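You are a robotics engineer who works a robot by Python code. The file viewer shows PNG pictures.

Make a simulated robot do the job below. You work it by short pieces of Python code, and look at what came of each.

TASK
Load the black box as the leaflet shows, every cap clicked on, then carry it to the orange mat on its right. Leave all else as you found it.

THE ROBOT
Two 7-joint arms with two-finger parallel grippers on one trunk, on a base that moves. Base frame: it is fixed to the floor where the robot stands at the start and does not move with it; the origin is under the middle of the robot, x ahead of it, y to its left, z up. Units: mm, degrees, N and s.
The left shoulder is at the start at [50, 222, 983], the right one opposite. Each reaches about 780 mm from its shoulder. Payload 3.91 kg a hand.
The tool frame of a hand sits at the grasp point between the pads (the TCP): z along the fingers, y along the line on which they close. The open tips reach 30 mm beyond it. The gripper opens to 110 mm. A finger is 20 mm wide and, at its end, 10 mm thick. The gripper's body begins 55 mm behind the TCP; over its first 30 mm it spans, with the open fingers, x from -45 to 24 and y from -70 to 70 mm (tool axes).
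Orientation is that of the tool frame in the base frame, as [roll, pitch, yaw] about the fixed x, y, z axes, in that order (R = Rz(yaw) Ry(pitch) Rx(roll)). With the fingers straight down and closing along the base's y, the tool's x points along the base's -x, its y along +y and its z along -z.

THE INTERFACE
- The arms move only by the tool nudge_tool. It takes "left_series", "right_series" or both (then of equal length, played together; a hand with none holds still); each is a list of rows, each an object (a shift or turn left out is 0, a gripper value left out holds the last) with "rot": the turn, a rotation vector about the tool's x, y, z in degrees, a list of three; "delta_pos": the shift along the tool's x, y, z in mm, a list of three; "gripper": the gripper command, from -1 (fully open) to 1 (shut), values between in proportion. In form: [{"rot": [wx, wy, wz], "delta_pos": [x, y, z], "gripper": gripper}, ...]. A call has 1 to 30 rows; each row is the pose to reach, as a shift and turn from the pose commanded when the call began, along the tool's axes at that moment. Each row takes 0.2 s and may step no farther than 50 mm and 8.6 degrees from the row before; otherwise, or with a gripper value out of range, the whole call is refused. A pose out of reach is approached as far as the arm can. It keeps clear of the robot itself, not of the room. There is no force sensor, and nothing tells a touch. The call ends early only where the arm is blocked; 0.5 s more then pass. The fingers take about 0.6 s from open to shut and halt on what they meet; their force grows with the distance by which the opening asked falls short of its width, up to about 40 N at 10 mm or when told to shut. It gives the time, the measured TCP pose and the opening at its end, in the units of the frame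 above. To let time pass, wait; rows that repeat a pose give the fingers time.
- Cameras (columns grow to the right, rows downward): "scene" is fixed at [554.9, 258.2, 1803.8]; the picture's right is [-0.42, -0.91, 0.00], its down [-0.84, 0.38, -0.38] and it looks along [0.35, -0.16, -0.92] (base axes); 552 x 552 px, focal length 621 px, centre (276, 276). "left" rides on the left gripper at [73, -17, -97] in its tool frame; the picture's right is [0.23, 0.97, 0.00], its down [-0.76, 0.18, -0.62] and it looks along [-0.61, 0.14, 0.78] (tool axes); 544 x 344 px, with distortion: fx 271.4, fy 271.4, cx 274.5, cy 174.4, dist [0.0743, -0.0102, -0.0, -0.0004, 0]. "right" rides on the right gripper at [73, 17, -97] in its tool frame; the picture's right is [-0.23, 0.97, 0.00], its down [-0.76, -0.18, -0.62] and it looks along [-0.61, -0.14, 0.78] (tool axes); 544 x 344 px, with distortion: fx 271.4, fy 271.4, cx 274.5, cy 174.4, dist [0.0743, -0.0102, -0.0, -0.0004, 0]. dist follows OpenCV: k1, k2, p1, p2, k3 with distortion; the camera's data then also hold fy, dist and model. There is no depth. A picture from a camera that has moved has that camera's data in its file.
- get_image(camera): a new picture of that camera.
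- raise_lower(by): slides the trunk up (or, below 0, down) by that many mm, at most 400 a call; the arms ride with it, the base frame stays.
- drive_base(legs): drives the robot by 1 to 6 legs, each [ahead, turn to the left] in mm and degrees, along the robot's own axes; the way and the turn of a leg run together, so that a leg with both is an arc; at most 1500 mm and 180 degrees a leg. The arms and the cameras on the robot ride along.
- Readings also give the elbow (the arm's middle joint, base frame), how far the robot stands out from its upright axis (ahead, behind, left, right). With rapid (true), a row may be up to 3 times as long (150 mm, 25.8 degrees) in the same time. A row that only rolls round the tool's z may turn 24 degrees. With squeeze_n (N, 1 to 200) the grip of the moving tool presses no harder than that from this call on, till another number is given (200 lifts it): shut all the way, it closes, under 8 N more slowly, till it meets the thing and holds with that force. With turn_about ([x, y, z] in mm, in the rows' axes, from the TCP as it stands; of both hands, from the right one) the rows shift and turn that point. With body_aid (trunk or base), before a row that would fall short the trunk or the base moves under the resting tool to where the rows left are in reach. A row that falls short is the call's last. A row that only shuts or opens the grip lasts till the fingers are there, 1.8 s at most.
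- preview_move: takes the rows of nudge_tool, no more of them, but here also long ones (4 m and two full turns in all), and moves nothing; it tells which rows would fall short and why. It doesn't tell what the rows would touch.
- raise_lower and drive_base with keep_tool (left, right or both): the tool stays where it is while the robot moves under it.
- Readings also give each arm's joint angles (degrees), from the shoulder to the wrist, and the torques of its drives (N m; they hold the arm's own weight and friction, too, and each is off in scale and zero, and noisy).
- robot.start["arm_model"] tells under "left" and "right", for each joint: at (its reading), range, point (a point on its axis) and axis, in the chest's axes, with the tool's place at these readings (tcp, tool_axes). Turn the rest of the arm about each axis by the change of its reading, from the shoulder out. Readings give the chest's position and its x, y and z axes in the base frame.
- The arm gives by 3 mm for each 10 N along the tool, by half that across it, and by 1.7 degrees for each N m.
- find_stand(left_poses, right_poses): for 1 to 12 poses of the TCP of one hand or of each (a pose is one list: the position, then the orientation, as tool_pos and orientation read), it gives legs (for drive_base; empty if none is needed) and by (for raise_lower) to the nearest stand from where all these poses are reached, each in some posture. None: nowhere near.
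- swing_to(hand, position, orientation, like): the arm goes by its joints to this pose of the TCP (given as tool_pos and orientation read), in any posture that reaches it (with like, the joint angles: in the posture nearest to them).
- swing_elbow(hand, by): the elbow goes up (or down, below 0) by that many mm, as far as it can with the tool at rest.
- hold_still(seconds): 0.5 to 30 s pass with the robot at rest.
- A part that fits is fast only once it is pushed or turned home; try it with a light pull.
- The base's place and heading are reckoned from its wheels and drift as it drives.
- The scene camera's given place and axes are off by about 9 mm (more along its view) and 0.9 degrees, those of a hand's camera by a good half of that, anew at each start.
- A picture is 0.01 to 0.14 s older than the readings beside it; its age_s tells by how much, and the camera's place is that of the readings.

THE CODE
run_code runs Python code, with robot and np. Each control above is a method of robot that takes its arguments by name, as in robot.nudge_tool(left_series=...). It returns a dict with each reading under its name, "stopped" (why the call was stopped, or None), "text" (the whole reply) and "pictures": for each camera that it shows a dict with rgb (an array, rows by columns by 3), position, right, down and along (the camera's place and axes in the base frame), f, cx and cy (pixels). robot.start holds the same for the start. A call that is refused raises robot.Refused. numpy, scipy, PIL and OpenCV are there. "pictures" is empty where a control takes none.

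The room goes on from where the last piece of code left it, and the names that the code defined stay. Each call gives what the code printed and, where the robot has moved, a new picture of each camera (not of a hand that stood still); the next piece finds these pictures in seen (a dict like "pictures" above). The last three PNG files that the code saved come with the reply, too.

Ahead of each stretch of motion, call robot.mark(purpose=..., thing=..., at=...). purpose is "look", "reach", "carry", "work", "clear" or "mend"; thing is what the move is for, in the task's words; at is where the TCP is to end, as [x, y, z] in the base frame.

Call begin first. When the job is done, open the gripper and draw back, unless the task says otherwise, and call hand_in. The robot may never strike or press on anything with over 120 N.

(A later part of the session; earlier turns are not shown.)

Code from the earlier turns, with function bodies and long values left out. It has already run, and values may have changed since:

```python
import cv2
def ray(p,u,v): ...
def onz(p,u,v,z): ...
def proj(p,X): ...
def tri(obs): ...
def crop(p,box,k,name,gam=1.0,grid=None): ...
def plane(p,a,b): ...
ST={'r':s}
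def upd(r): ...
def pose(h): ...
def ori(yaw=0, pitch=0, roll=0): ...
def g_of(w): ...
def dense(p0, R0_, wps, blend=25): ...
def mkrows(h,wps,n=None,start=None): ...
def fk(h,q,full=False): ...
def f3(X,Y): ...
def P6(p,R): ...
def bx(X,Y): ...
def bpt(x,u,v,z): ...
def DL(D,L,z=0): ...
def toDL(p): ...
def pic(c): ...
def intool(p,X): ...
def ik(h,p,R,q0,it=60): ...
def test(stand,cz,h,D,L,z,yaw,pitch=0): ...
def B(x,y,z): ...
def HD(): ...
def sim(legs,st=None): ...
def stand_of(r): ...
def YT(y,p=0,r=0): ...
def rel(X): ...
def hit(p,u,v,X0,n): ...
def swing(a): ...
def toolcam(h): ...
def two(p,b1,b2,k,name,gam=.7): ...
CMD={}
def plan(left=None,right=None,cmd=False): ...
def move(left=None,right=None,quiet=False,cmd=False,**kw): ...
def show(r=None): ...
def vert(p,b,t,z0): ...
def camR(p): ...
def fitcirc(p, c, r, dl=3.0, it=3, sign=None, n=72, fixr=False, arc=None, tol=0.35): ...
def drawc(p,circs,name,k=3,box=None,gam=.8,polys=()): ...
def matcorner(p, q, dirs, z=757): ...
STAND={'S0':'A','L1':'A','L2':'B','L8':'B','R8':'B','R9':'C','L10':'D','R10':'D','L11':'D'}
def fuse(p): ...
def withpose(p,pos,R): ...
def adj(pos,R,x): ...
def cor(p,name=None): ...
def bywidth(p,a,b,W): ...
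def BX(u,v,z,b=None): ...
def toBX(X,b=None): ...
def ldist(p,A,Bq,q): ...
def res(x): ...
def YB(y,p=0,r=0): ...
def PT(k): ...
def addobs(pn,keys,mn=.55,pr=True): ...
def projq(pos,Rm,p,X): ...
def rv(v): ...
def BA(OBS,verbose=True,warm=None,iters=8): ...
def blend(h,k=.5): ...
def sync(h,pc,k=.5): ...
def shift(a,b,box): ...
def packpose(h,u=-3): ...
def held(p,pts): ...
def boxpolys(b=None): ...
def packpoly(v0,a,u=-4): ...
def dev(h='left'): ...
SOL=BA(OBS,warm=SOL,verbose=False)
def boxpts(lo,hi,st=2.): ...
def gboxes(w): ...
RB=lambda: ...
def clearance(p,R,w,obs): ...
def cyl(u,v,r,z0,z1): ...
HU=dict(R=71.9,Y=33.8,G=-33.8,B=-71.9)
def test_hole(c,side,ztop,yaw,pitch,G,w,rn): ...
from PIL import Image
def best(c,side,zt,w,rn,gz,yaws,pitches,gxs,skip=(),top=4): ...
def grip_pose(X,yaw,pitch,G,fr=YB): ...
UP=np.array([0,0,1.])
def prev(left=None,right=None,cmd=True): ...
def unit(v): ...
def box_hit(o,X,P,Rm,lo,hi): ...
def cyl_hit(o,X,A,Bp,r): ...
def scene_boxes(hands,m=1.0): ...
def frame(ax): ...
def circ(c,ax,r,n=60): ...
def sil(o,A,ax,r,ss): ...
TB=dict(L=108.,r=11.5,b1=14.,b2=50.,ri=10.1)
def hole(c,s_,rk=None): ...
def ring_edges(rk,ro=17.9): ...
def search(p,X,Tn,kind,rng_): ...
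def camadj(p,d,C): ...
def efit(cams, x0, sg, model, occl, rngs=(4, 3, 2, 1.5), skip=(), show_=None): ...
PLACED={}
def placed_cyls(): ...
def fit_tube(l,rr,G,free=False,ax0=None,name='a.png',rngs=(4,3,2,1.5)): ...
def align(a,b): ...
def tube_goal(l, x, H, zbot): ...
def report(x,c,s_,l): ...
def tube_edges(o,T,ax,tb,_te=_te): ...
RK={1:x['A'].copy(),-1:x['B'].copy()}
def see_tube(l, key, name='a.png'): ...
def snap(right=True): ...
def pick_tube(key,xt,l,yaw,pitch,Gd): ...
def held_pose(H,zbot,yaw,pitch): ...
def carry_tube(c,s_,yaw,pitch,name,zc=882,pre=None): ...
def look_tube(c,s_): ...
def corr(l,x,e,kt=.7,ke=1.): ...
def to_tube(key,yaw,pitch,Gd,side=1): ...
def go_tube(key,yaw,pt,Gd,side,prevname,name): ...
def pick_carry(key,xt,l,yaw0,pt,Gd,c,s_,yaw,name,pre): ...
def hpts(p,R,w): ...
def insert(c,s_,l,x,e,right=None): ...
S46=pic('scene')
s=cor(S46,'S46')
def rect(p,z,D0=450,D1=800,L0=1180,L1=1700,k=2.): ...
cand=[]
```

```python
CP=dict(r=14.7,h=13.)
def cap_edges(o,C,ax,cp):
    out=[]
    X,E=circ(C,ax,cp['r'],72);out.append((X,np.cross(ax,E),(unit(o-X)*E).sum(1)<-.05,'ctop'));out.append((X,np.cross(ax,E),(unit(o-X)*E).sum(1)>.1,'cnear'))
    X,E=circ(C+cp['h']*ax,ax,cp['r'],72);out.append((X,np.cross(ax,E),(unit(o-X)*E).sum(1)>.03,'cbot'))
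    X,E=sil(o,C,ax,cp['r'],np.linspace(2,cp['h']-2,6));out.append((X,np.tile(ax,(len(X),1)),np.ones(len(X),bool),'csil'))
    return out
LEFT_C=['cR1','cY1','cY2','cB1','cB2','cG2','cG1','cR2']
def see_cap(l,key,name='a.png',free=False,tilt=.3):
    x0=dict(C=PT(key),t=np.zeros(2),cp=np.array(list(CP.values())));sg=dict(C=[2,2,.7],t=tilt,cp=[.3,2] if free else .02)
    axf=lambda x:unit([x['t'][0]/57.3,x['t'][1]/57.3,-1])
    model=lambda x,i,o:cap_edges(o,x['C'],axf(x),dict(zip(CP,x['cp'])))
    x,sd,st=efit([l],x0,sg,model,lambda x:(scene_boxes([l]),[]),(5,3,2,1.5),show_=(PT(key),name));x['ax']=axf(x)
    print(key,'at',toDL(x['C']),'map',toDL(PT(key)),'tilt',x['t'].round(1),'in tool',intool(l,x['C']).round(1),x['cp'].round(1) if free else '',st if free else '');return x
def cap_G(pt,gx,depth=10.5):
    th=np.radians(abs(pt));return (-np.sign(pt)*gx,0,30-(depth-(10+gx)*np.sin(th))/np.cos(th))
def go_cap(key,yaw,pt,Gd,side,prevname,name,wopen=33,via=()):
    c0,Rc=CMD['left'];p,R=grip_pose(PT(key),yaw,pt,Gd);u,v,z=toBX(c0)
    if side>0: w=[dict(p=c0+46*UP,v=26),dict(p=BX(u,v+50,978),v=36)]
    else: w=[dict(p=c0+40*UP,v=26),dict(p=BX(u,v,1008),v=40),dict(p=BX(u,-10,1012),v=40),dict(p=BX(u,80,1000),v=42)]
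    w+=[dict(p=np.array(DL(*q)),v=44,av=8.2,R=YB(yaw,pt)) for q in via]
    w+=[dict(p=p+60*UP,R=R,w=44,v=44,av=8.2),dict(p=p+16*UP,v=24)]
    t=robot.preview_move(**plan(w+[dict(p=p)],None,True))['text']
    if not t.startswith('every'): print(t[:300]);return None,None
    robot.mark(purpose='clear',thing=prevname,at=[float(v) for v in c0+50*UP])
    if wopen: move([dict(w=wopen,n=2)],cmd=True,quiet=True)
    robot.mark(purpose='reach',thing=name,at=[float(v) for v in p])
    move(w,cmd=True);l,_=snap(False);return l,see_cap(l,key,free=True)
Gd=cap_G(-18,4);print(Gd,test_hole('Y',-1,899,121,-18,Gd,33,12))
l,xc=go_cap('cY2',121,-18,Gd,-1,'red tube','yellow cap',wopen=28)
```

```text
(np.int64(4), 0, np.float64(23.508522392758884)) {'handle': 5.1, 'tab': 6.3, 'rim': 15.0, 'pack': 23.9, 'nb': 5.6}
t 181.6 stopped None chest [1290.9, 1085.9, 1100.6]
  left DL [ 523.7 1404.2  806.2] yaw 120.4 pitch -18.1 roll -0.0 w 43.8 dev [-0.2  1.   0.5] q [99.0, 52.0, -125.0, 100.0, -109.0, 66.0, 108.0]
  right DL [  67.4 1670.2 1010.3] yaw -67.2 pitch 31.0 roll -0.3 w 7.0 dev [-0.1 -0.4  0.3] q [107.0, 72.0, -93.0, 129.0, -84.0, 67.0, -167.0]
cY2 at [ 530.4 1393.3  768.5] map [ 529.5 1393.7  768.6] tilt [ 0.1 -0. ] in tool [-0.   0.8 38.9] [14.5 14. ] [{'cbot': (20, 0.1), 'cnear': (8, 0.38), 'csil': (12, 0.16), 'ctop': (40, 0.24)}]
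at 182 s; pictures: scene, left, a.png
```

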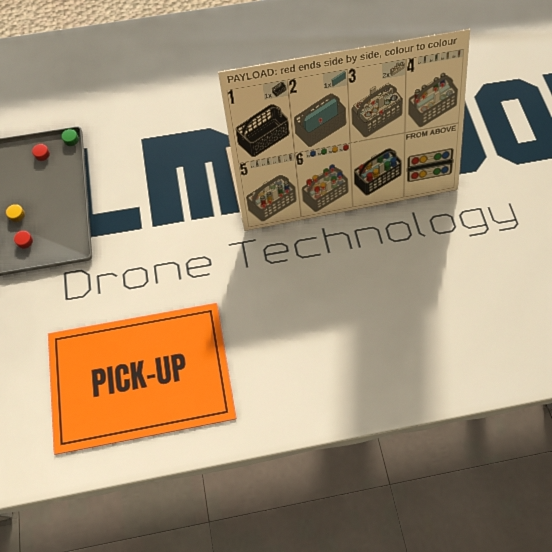

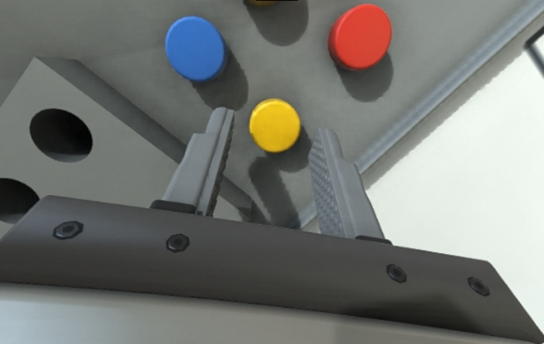

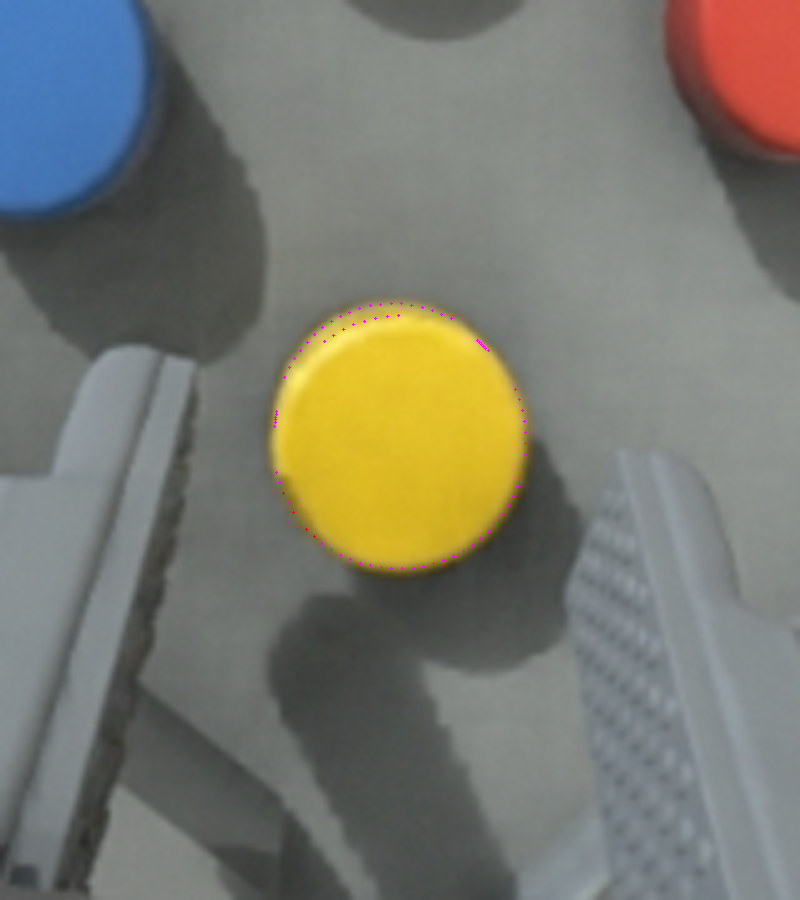

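```python
Lc1=l
a=see_cap(l,'cB1','a.png',free=True);b=see_cap(l,'cR1','b.png',free=True)
# an oblique stored view
l13=cor('L26');print(proj(l13,[PT(k) for k in LEFT_C]).round())
for n in('L26','L27','L28','L33','L34'):
    p_=cor(n)
    for k in LEFT_C:
        uv=proj(p_,PT(k))[0];d=PT(k)-p_['position']
        if 20<uv[0]<520 and 15<uv[1]<190 and d@p_['along']>0: print(n,k,uv.round(),round(np.linalg.norm(d)),round(np.degrees(np.arccos(-d[2]/np.linalg.norm(d)))))
```

```text
cB1 at [ 587.2 1391.6  768.3] map [ 586.4 1391.7  768.6] tilt [0.1 0. ] in tool [ 28.6 -47.3  48.5] [14.2  7.3] [{'cbot': (22, 0.99), 'cnear': (8, 0.3), 'csil': (12, 0.53), 'ctop': (40, 0.26)}]
cR1 at [ 527.4 1329.2  768.4] map [ 526.3 1329.2  768.6] tilt [-0.1  0.1] in tool [51.1 35.9 55.6] [14.4 15.7] [{'cbot': (25, 0.24), 'cnear': (23, 0.23), 'csil': (12, 0.44), 'ctop': (35, 0.27)}]
[[ 446.   33.]
 [ 389.   21.]
 [ 400.   90.]
 [ 359.   69.]
 [ 238.  160.]
 [ 220.  181.]
 [ 306. -309.]
 [ 298. -136.]]
L26 cR1 [446.  33.] 366 31
L26 cY1 [389.  21.] 339 22
L26 cY2 [400.  90.] 369 31
L26 cB1 [359.  69.] 344 24
L26 cB2 [238. 160.] 390 36
L26 cG2 [220. 181.] 419 41
L27 cR1 [468.  31.] 335 33
L27 cY1 [404.  17.] 306 24
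L27 cY2 [414.  95.] 335 33
L27 cB1 [369.  72.] 308 25
L27 cB2 [234. 173.] 353 38
L28 cR1 [495.  29.] 315 36
L28 cY2 [431.  99.] 315 36
L28 cB1 [383.  75.] 286 27
L28 cB2 [236. 179.] 334 40
L33 cR1 [183. 102.] 292 30
L33 cY1 [165.  32.] 275 22
L33 cY2 [111.  85.] 312 36
L33 cB1 [98. 15.] 293 30
at 182 s; pictures: a.png, b.png
```

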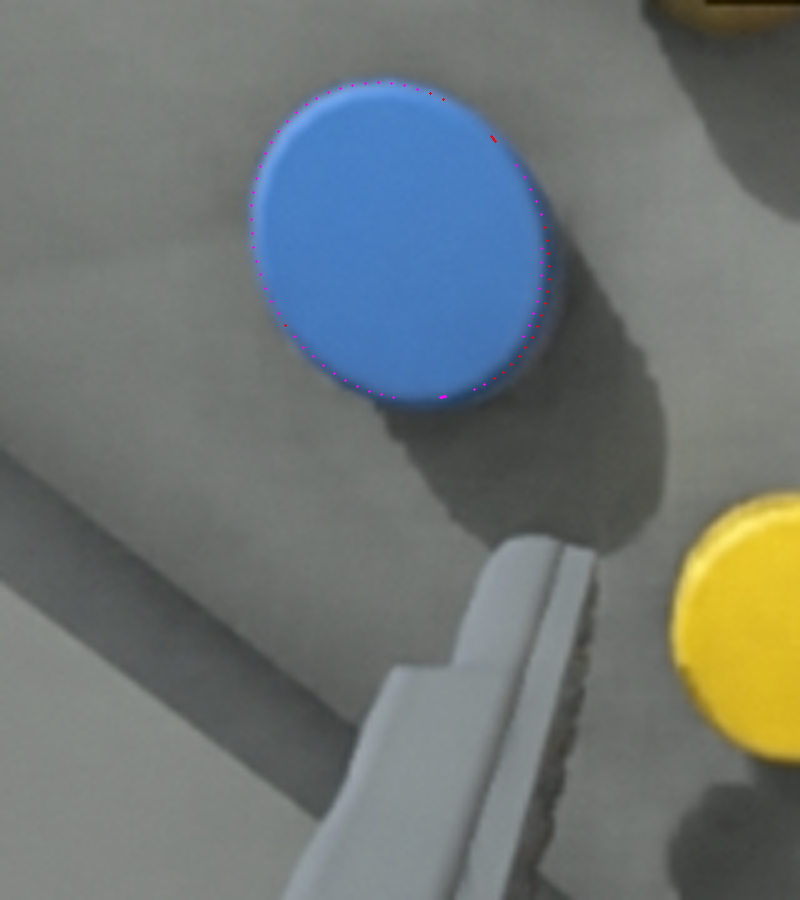

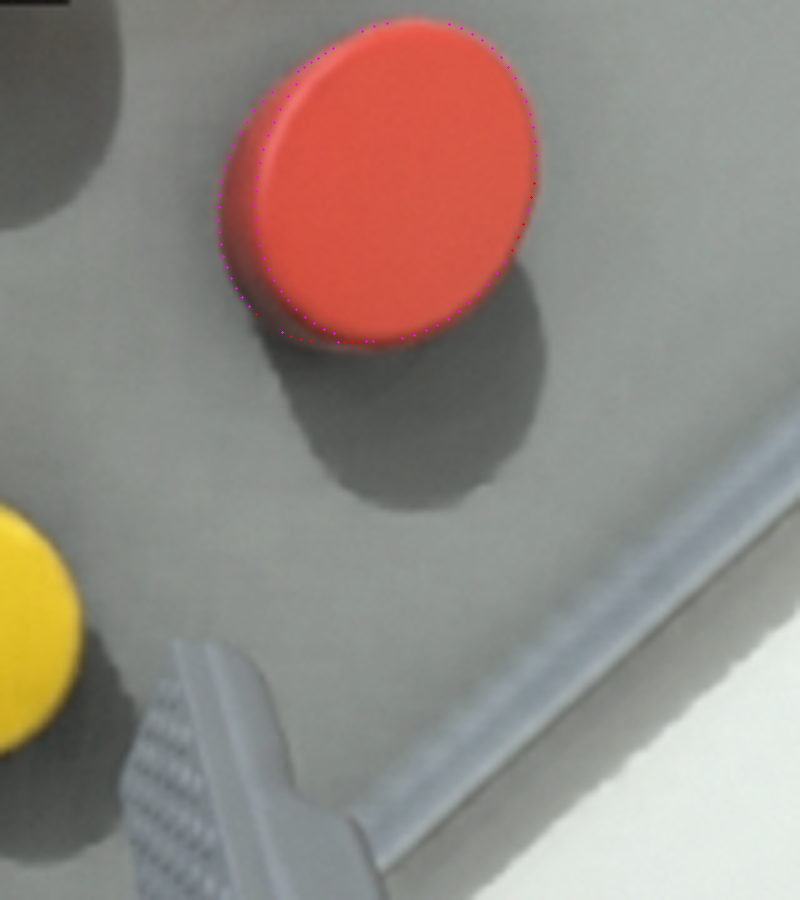

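```python
CP.update(r=14.55,h=13.5)
HC={}
def pick_cap(key,xc,l,yaw,pt,Gd,w=38):
    sync('left',l,.6);C=xc['C']*.7+PT(key)*.3;C[2]=768.6;p,R=grip_pose(C,yaw,pt,Gd)
    move([dict(p=p,R=R,w=w,v=12)],cmd=True,quiet=True)
    l,_=snap(False);xc=see_cap(l,key);g=intool(l,xc['C']);print('dev',dev().round(1))
    if not(abs(g[0]-Gd[0])<2.0 and abs(g[1])<2.5 and -2.5<g[2]-Gd[2]<1.8): print('off',g);return None
    move([dict(w=0,n=1)],cmd=True,quiet=True)
    l,_=snap(False);xc=see_cap(l,key,tilt=1.);print('w',l['w'])
    HC.update(G=intool(l,xc['C']),AX=l['tR'].inv().apply(xc['ax']));LEFT_C.remove(key);sync('left',l,.4);return l
Gd=cap_G(-17,3.5,12);print(Gd,test_hole('Y',-1,899,122,-17,Gd,33,12))
l=pick_cap('cY2',xc,l,122,-17,Gd)
```

```text
(np.float64(3.5), 0, np.float64(21.57906312184614)) {'handle': 4.8, 'tab': 5.1, 'rim': 13.5, 'pack': 22.5, 'nb': 5.9}
cY2 at [ 529.6 1393.3  769.8] map [ 529.5 1393.7  768.6] tilt [ 0.1 -0.2] in tool [ 2.6 -0.5 21.6]  
dev [-1.4 -2.   1.1]
cY2 at [ 529.5 1393.2  769.5] map [ 529.5 1393.7  768.6] tilt [ 0.4 -0.7] in tool [ 2.6 -0.4 21.8]  
w 28.8
at 183 s; pictures: scene, left, a.png
```

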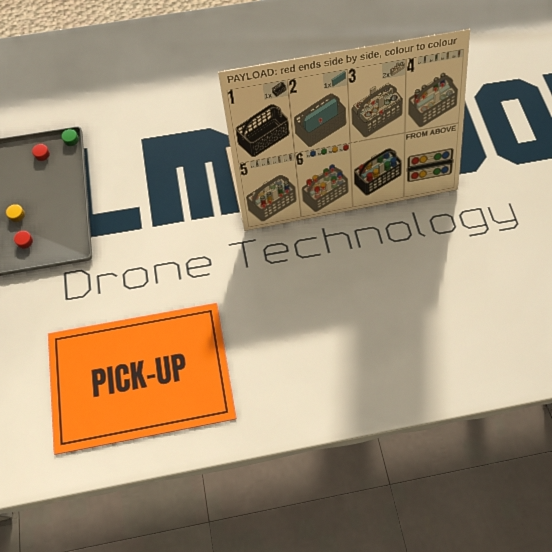

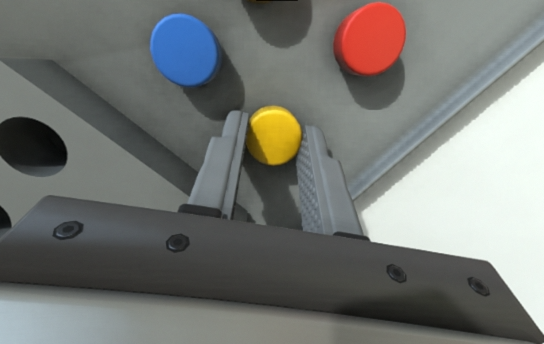

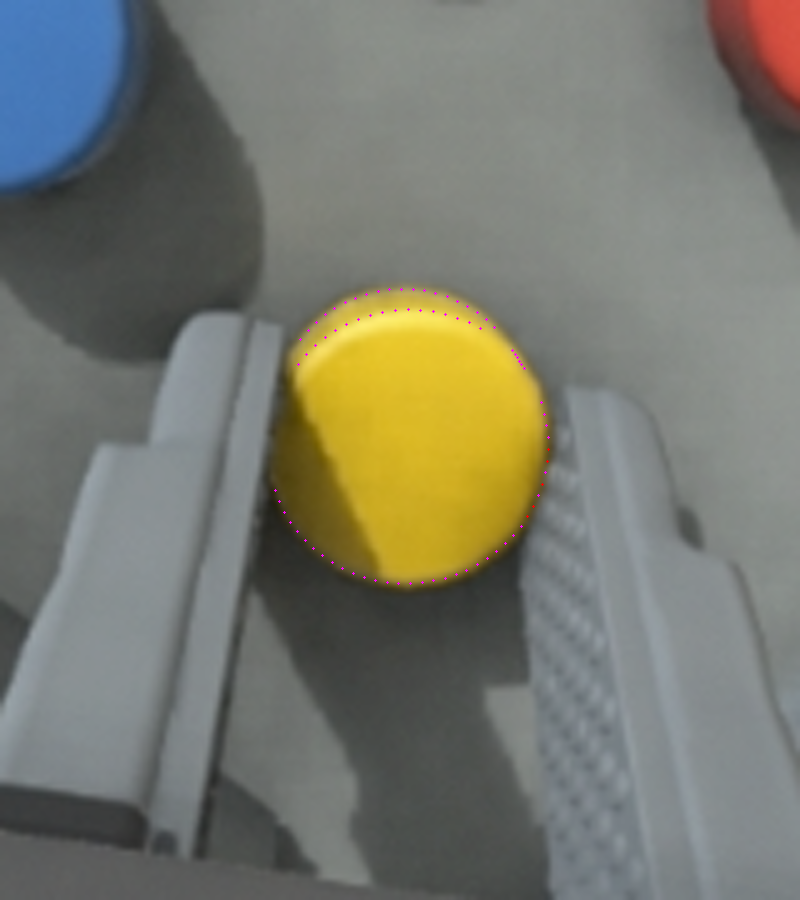

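```python
HC['AX']=l['tR'].inv().apply(-UP)
TOFF={k:np.zeros(2) for k in PLACED};ZT=37.3
def tube_top(k,rk=None,off=None):
    o=TOFF[k] if off is None else off;return hole(*k,rk)+np.r_[o,ZT]
def fit_cap(l,rr,k,C0=None,ax0=None,name='a.png',sC=1.,st_=.8,lift=0.,cap=True):
    cams=[l]+([rr] if rr is not None else [])
    C0=l['tp']+l['tR'].apply(HC['G']) if C0 is None else C0;a0=l['tR'].apply(HC['AX']) if ax0 is None else ax0
    op=[q for q in PLACED if PLACED[q]['r']<13];cl=[q for q in PLACED if PLACED[q]['r']>=13]
    x0=dict(C=C0,t=a0[:2]*57.3,A=RK[1].copy(),B=RK[-1].copy(),o=np.concatenate([TOFF[q] for q in PLACED]),lift=np.array([lift]))
    sg=dict(C=sC,t=st_,A=[1.5,1.5,.5,.7],B=[1.5,1.5,.5,.7],o=.7,lift=3. if lift else .4)
    if rr is not None: x0['c1']=np.zeros(6);sg['c1']=[1.5]*3+[.15]*3
    axf=lambda x:unit([x['t'][0]/57.3,x['t'][1]/57.3,-1]);K=list(PLACED)
    def tops(x): rk={1:x['A'],-1:x['B']};return {q:tube_top(q,rk,x['o'].reshape(-1,2)[i])+(x['lift'][0]*UP if q==k else 0) for i,q in enumerate(K)}
    def model(x,i,o):
        T=tops(x);g=(cap_edges(o,x['C'],axf(x),CP) if cap else [])+ring_edges({1:x['A'],-1:x['B']})
        for q in K:
            ax=unit(np.r_[-x['o'].reshape(-1,2)[K.index(q)],-100]);e=tube_edges(o,T[q],ax,TB);tag=q[0]+str(q[1])
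            g+=[(X,Tn,v,'t'+tag) for X,Tn,v,kd in e if kd in(('band','mouth','top','sil') if q in op else ('band',))]
            if q in cl: g+=[(X,Tn,v,'c'+tag) for X,Tn,v,kd in cap_edges(o,T[q]+(PLACED[q]['z']-896.3)*UP,ax,CP) if kd!='cnear']
        return g
    def occl(x):
        T=tops(x);cy=[(x['C']+UP*.7,x['C']+axf(x)*(CP['h']+.5),15.2,('ctop','cnear','cbot','csil'))] if cap else []
        for q in K:
            tag=q[0]+str(q[1]);cy.append((T[q]+.5*UP,T[q]-38*UP,12.5,('t'+tag,'c'+tag)))
            if q in cl: z=PLACED[q]['z']-896.3;cy.append((T[q]+(z+1)*UP,T[q]+(z-14)*UP,15.2,('c'+tag,)))
        return scene_boxes(cams),cy
    x,sd,st=efit(cams,x0,sg,model,occl,(3.5,2.5,1.5),show_=(C0-12*UP,name));x['ax']=axf(x);x['tops']=tops(x);x['sd']=sd;x['st']=st;return x
def look_cap(k,upd_=True,**kw):
    l,rr=snap();x=fit_cap(l,rr,k,**kw);T=x['tops'][k];bot=x['C']+x['ax']*CP['h'];e=bot-T;e[2]=0
    print('cap',np.round(toBX(x['C']),1),'tube',np.round(toBX(T),1),'off',np.round(np.array(toBX(bot))-toBX(T),1)[:2],'top over tube %.1f'%(x['C'][2]-T[2]),'over rack %.1f'%(x['C'][2]-x['A' if k[1]>0 else 'B'][3]),'tilt',x['t'].round(1),'G',intool(l,x['C']).round(1),'dev',dev().round(1),'w',l['w'],'lift',x['lift'].round(1))
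    if upd_:
        for i,q in enumerate(PLACED): TOFF[q]=np.clip(x['o'].reshape(-1,2)[i]*.8,-1.5,1.5)
        for s_,n in((1,'A'),(-1,'B')): RK[s_]=RK[s_]*.4+x[n]*.6
    ST['pics']=(l,rr);return l,x,e
def cap_pose(X,yaw,pt):
    R=YB(yaw,pt);R=align(R.apply(HC['AX']),-UP)*R;return np.array(X)-R.apply(HC['G']),R
def carry_cap(k,yaw,pt,name,pre):
    p0=CMD['left'][0].copy();c,s_=k;T=tube_top(k);p,R=cap_pose(T+20*UP,yaw,pt);off=p-T-20*UP
    w=[dict(p=p0+25*UP,v=22)]+[dict(p=p0+DL(*q)-DL(0,0,0),v=42) for q in pre]
    if s_>0: w+=[dict(p=np.array(BX(HU[c],110,945))+off,R=R,v=44,av=8.2),dict(p=np.r_[T[:2],942]+off+(np.array(BX(0,6,0))-BX(0,0,0)),v=34),dict(p=p+12*UP,v=16),dict(p=p,v=12)]
    else: w+=[dict(p=np.array(BX(HU[c],70,992))+off,R=R,v=44,av=8.2),dict(p=np.array(BX(HU[c],-36,992))+off,v=38),dict(p=p+58*UP+(np.array(BX(0,-4,0))-BX(0,0,0)),v=20),dict(p=p+14*UP,v=26),dict(p=p,v=12)]
    t=robot.preview_move(**plan(w,None,True))['text']
    if not t.startswith('every'): print(t[:300]);return None,None,None
    robot.mark(purpose='carry',thing=name,at=[float(v) for v in p-10*UP])
    move(w,cmd=True);return look_cap(k)
l,x,e=carry_cap(('Y',-1),122,-17,'yellow cap',[(-25,45,105)]);print(x['st'],x['sd']['C'],x['o'].reshape(-1,2).round(1).tolist())
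```

```text
t 186.4 stopped None chest [1290.9, 1086.0, 1100.0]
  left DL [ 286.2 1586.   936.3] yaw 120.8 pitch -17.0 roll 0.0 w 28.8 dev [-0.9 -1.1  0.5] q [112.0, 11.0, -109.0, 105.0, -83.0, 85.0, 143.0]
  right DL [  67.5 1670.1 1010.3] yaw -67.0 pitch 31.0 roll -0.2 w 7.0 dev [-0.  -0.5  0.3] q [107.0, 72.0, -93.0, 129.0, -84.0, 67.0, -167.0]
cap [ 32.6 -35.4 916.2] tube [ 31.9 -36.1 897.3] off [0.5 0.4] top over tube 18.9 over rack 56.3 tilt [-1.  -0.4] G [ 3.  -0.9 22.1] dev [-1.1 -0.9  0.5] w 28.8 lift [0.1]
[{'cbot': (20, 0.55), 'cnear': (14, 0.93), 'csil': (6, 0.31), 'ctop': (35, 0.41), 'ring': (69, 0.19), 'tB-1': (3, 0.47), 'tG-1': (90, 0.24), 'tR-1': (21, 0.32), 'tR1': (82, 0.15), 'tY1': (67, 0.22)}, {'cbot': (22, 1.09), 'cnear': (24, 0.43), 'csil': (6, 0.39), 'ctop': (16, 0.07), 'ring': (73, 0.33), 'tB-1': (106, 0.37), 'tB1': (26, 0.64), 'tG-1': (79, 0.26), 'tG1': (29, 0.5), 'tR-1': (105, 0.33), 'tR1': (26, 0.2), 'tY-1': (75, 0.34), 'tY1': (97, 0.58)}] [0.1 0.1 0.2] [[-0.3, -0.6], [0.7, 0.3], [-0.7, 0.6], [0.3, -0.2], [-0.0, 0.2], [-0.2, 0.1], [-0.3, -0.5], [0.9, -0.2]]
at 186 s; pictures: scene, left, a.png
```

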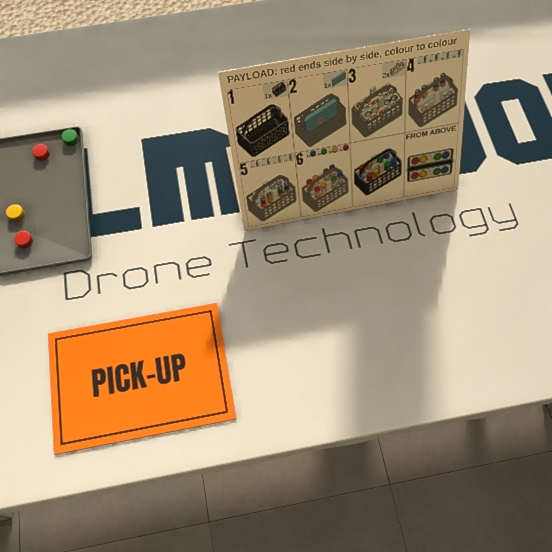

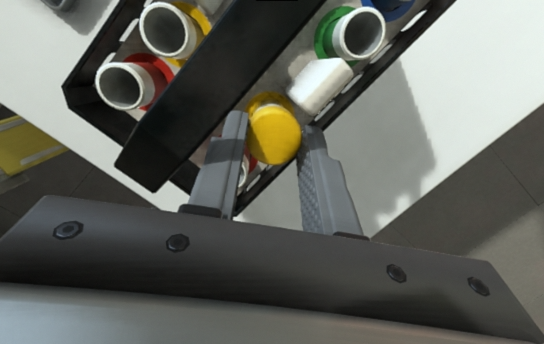

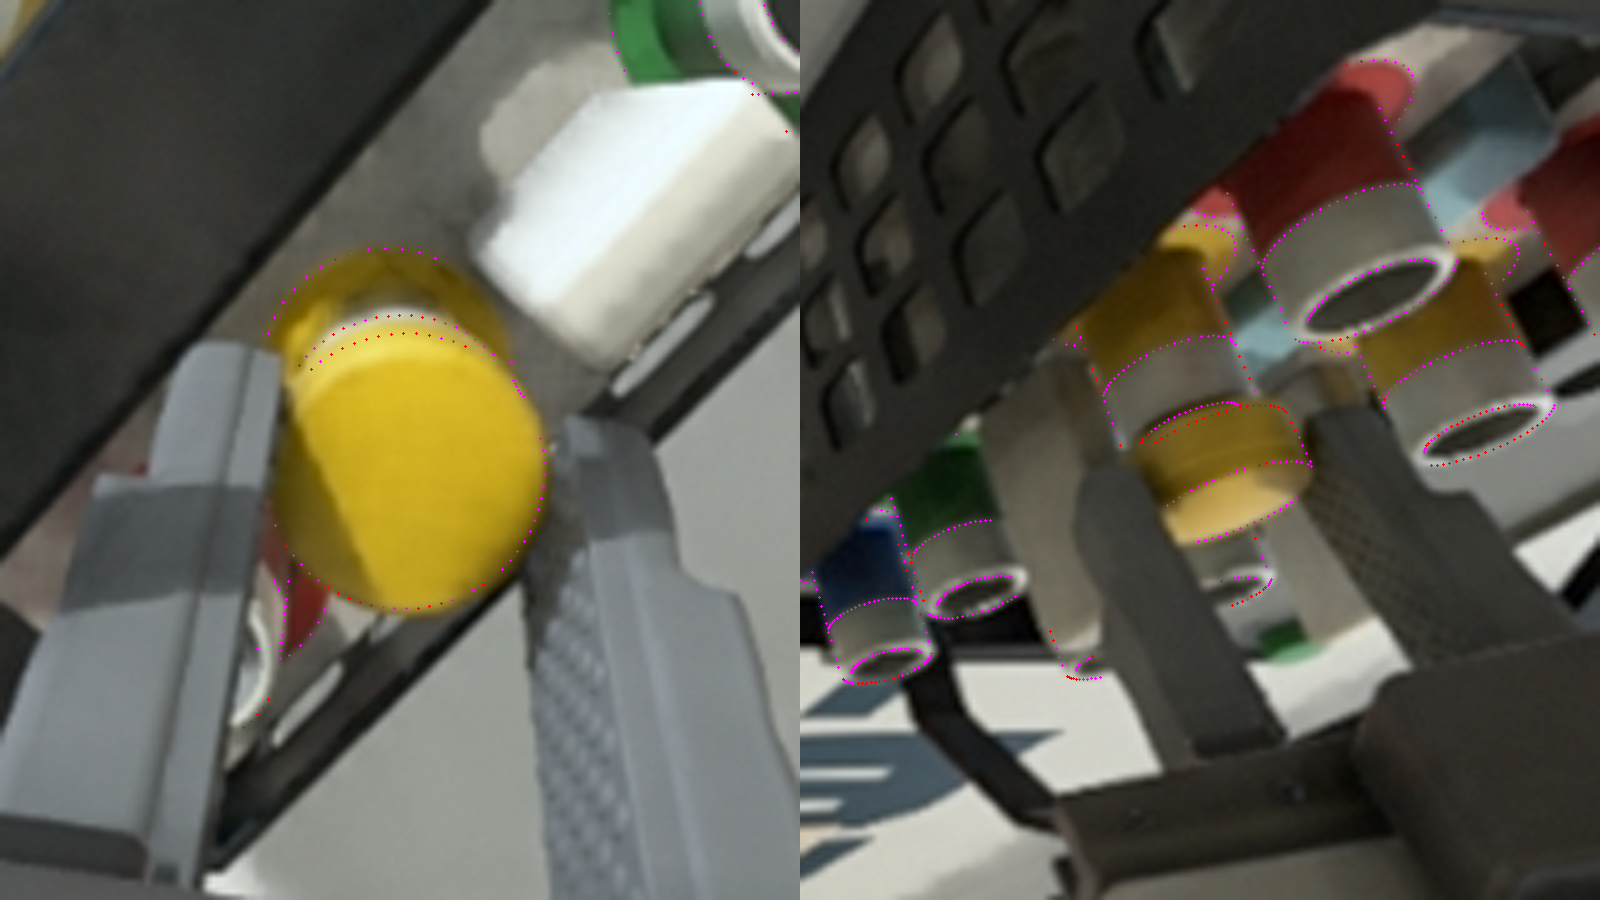

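```python
l,rr=ST['pics'];Lc2,Rc2=l,rr
def zoom2(l,rr,X,name='b.png',s=34):
    ims=[]
    for p,sz,g in((l,s+10,1.),(rr,s-8,.65)):
        c=proj(p,X)[0].round().astype(int);x0=int(np.clip(c[0]-sz,0,544-2*sz));y0=int(np.clip(c[1]-sz,0,344-2*sz))
        ims.append(cv2.resize(((p['rgb'][y0:y0+2*sz,x0:x0+2*sz]/255.)**g*255).astype(np.uint8),(800,800),interpolation=cv2.INTER_CUBIC))
    Image.fromarray(np.hstack(ims)).save(name)
zoom2(l,rr,x['C']-10*UP)
for h_,r_ in((13.5,14.55),(14.5,14.6),(15.5,14.7)):
    CP.update(h=h_,r=r_);x=fit_cap(l,rr,('Y',-1));T=x['tops']['Y',-1]
    print(h_,np.round(np.array(toBX(x['C']+x['ax']*h_))-toBX(T),1),x['t'].round(1),intool(l,x['C']).round(1),[{k:v for k,v in s.items() if k[0]=='c'} for s in x['st']])
```

```text
13.5 [0.7 0.4 5.4] [-1.1 -0.3] [ 3.1 -1.  21.9] [{'cbot': (20, 0.51), 'cnear': (14, 0.98), 'csil': (6, 0.27), 'ctop': (35, 0.38)}, {'cbot': (21, 1.08), 'cnear': (24, 0.42), 'csil': (6, 0.39), 'ctop': (16, 0.07)}]
14.5 [0.9 0.5 4.1] [-0.5 -0.4] [ 3. -1. 22.] [{'cbot': (20, 0.45), 'cnear': (14, 1.2), 'csil': (6, 0.36), 'ctop': (35, 0.29)}, {'cbot': (26, 0.62), 'cnear': (24, 0.65), 'csil': (6, 0.4), 'ctop': (15, 0.1)}]
15.5 [0.8 0.5 3.4] [-0.9  0.5] [ 3.1 -1.  22. ] [{'cbot': (18, 0.3), 'cnear': (11, 0.98), 'csil': (6, 0.19), 'ctop': (35, 0.3)}, {'cbot': (27, 0.22), 'cnear': (24, 0.41), 'csil': (3, 0.64), 'ctop': (15, 0.11)}]
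at 186 s; pictures: b.png, a.png
```

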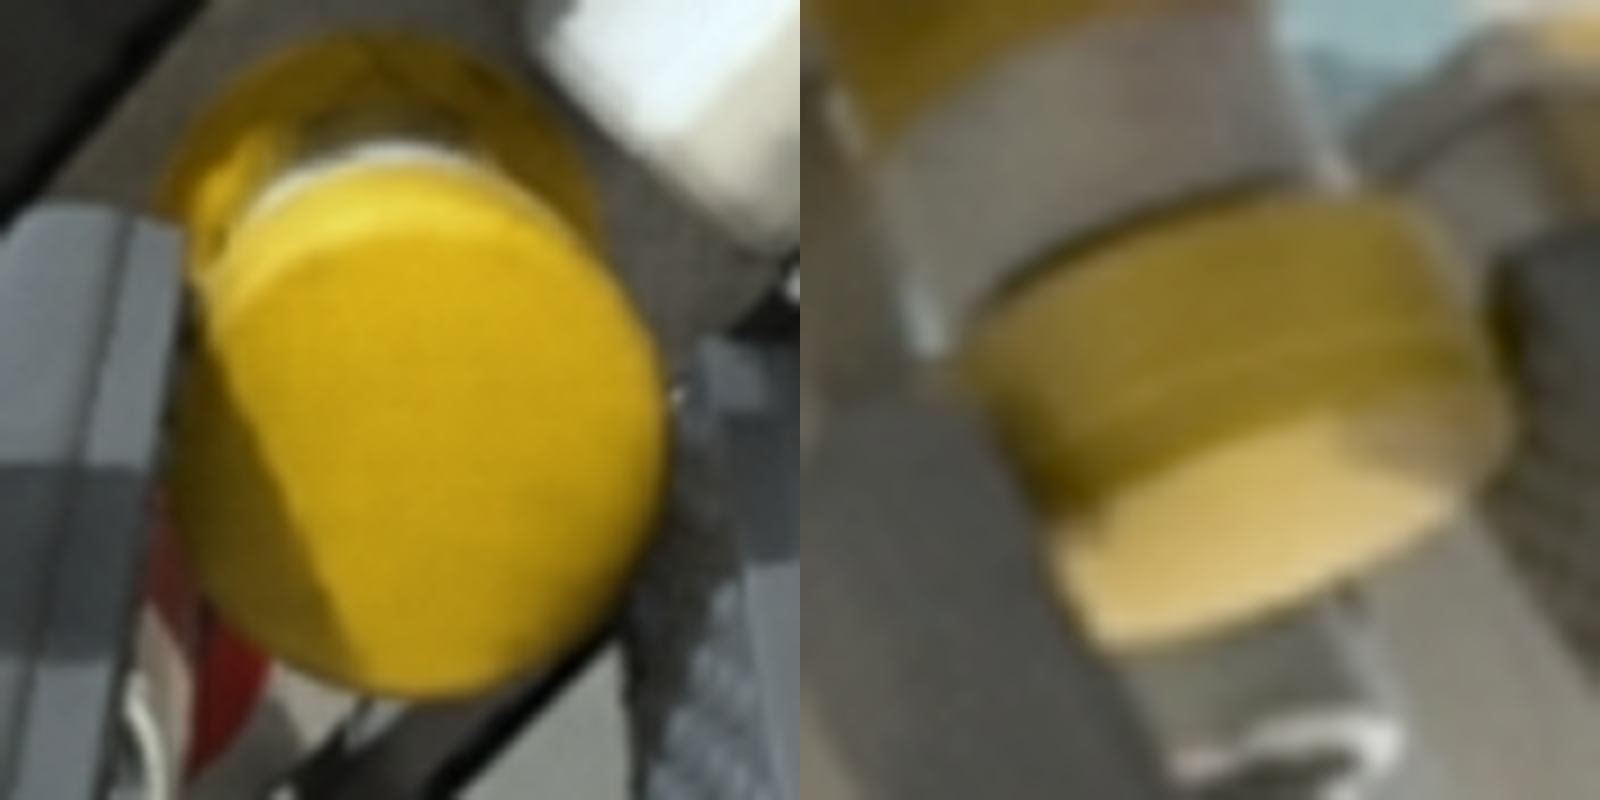

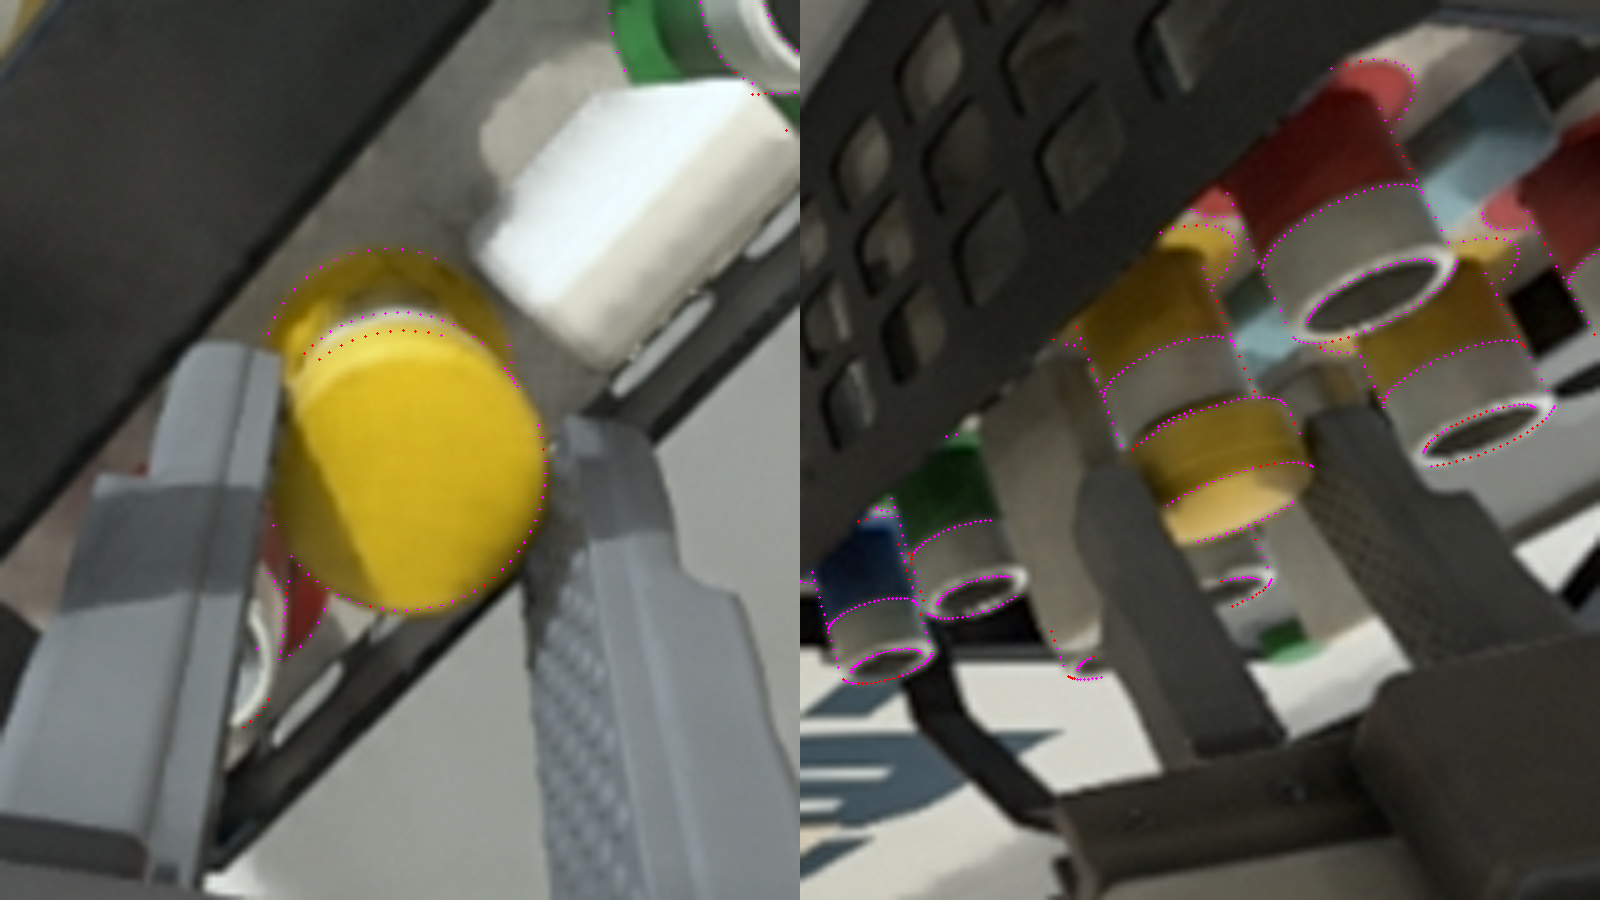

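```python
CP.update(h=14.3,r=14.6)
k=('Y',-1);l,x,e=look_cap(k)
c0,Rc=CMD['left'];h=x['C'][2]-x['tops'][k][2]
move([dict(p=c0-e-2.5*UP,n=1),dict(p=c0-e-(h-5.5)*UP,v=4)],cmd=True,quiet=True)
l,x,e=look_cap(k,upd_=False);zoom2(*ST['pics'],x['C']-10*UP)
```

```text
cap [ 32.7 -35.4 916.3] tube [ 31.7 -36.  897.6] off [0.9 0.5] top over tube 18.7 over rack 56.1 tilt [-0.5 -0.4] G [ 3. -1. 22.] dev [-1.1 -0.9  0.5] w 28.8 lift [0.1]
cap [ 31.7 -36.4 902.2] tube [ 30.7 -35.2 898. ] off [ 1.  -1.3] top over tube 4.2 over rack 42.4 tilt [-0.3 -0.1] G [ 2.6 -0.6 21.9] dev [-0.7 -0.8  0. ] w 28.8 lift [0.8]
at 188 s; pictures: scene, left, a.png, b.png
```

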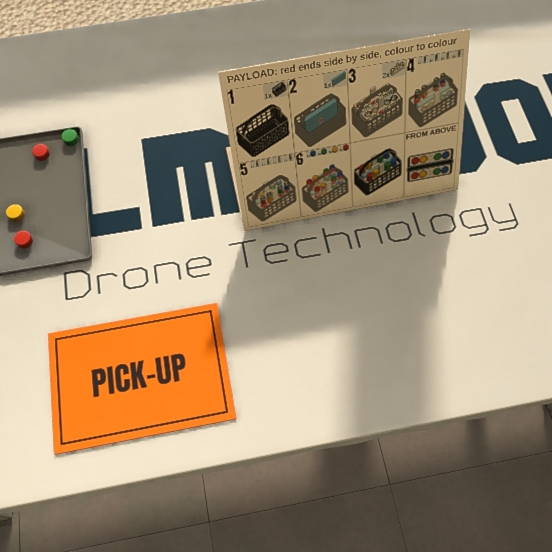

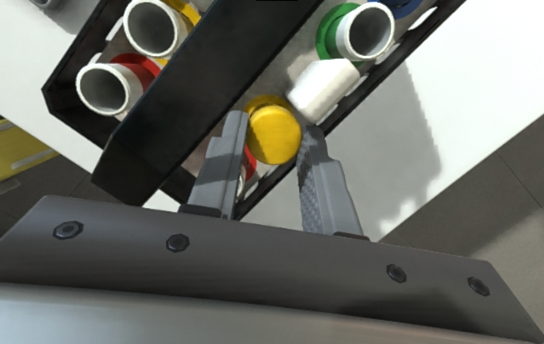

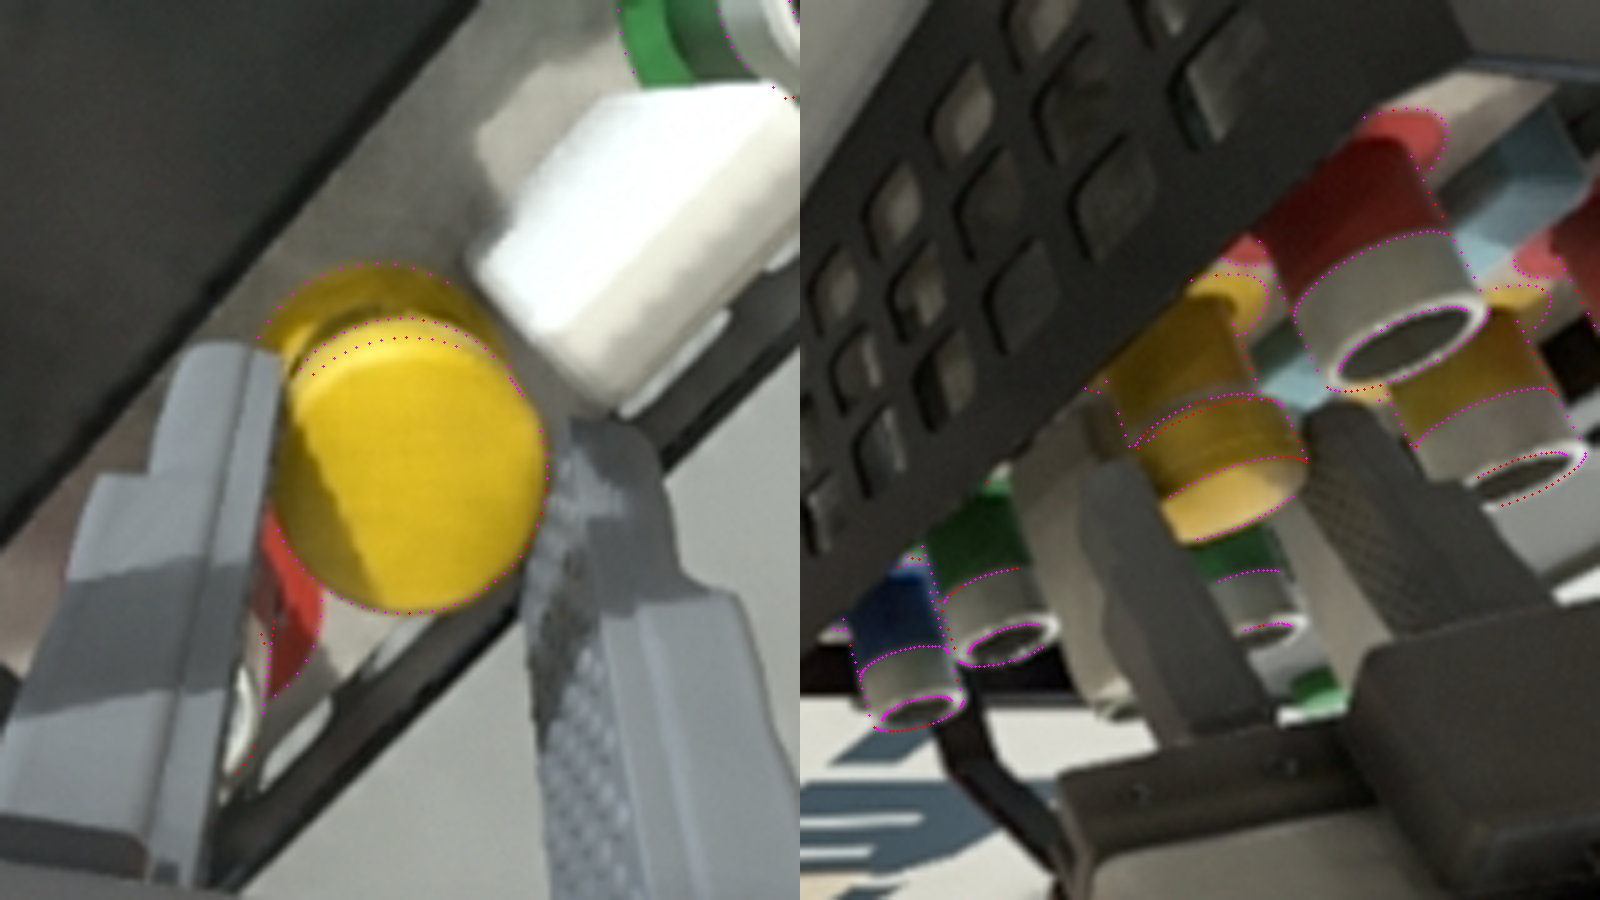

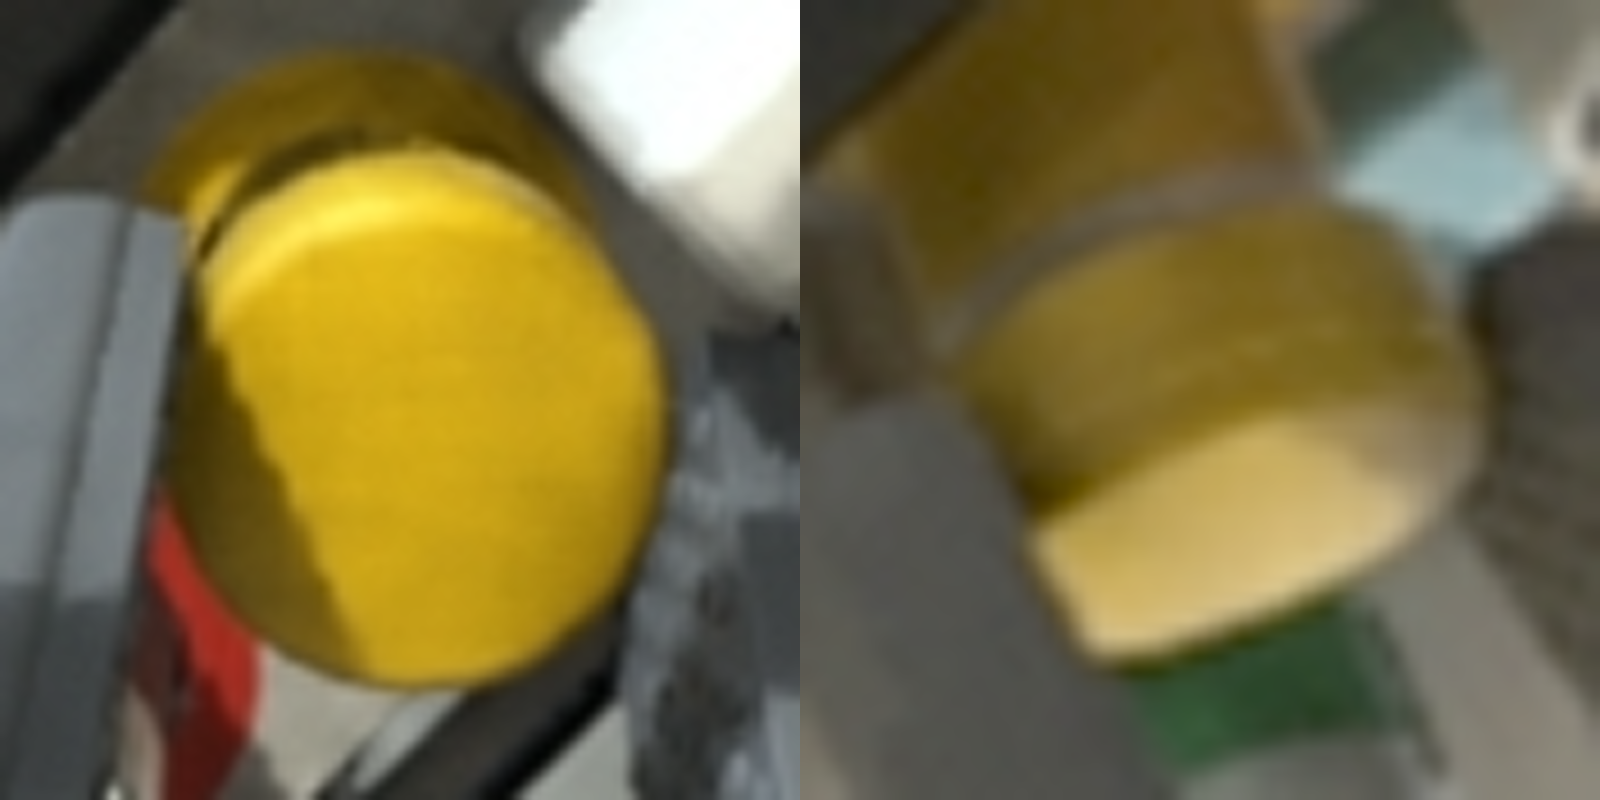

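```python
robot.mark(purpose='work',thing='yellow cap',at=[float(v) for v in CMD['left'][0]-3*UP])
c1=CMD['left'][0].copy();tq0=np.array(ST['r'].get('left_torques',ST['r'].get('left_joint_torques',[0]*7)))
print([k_ for k_ in ST['r'] if 'left' in k_])
move([dict(p=c1-11*UP,v=4)],cmd=True)
l,x,e=look_cap(k,upd_=False);zoom2(*ST['pics'],x['C']-10*UP)
```

```text
['left_tool_pos', 'left_orientation', 'left_width', 'left_joint angles', 'left_joint torques', 'left_elbow', "left joints allow a turn about the tool's z of", 'trunk travel left (down, up)']
t 188.4 stopped None chest [1292.1, 1087.7, 1100.3]
  left DL [ 285.3 1587.7  921.8] yaw 121.1 pitch -17.4 roll 0.1 w 28.8 dev [-1.3  1.5 10.2] q [110.0, 11.0, -110.0, 105.0, -85.0, 84.0, 144.0]
  right DL [  66.8 1671.6 1012.3] yaw -67.0 pitch 31.0 roll -0.3 w 7.0 dev [-0.7  1.   2.3] q [107.0, 72.0, -93.0, 129.0, -84.0, 67.0, -167.0]
cap [ 33.2 -36.9 901.5] tube [ 31.6 -35.7 897.9] off [ 1.3 -1.3] top over tube 3.5 over rack 41.4 tilt [-0.7 -0.9] G [ 2.6 -0.6 21.9] dev [-0.9  1.8 10.2] w 28.8 lift [0.5]
at 188 s; pictures: scene, a.png, b.png
```

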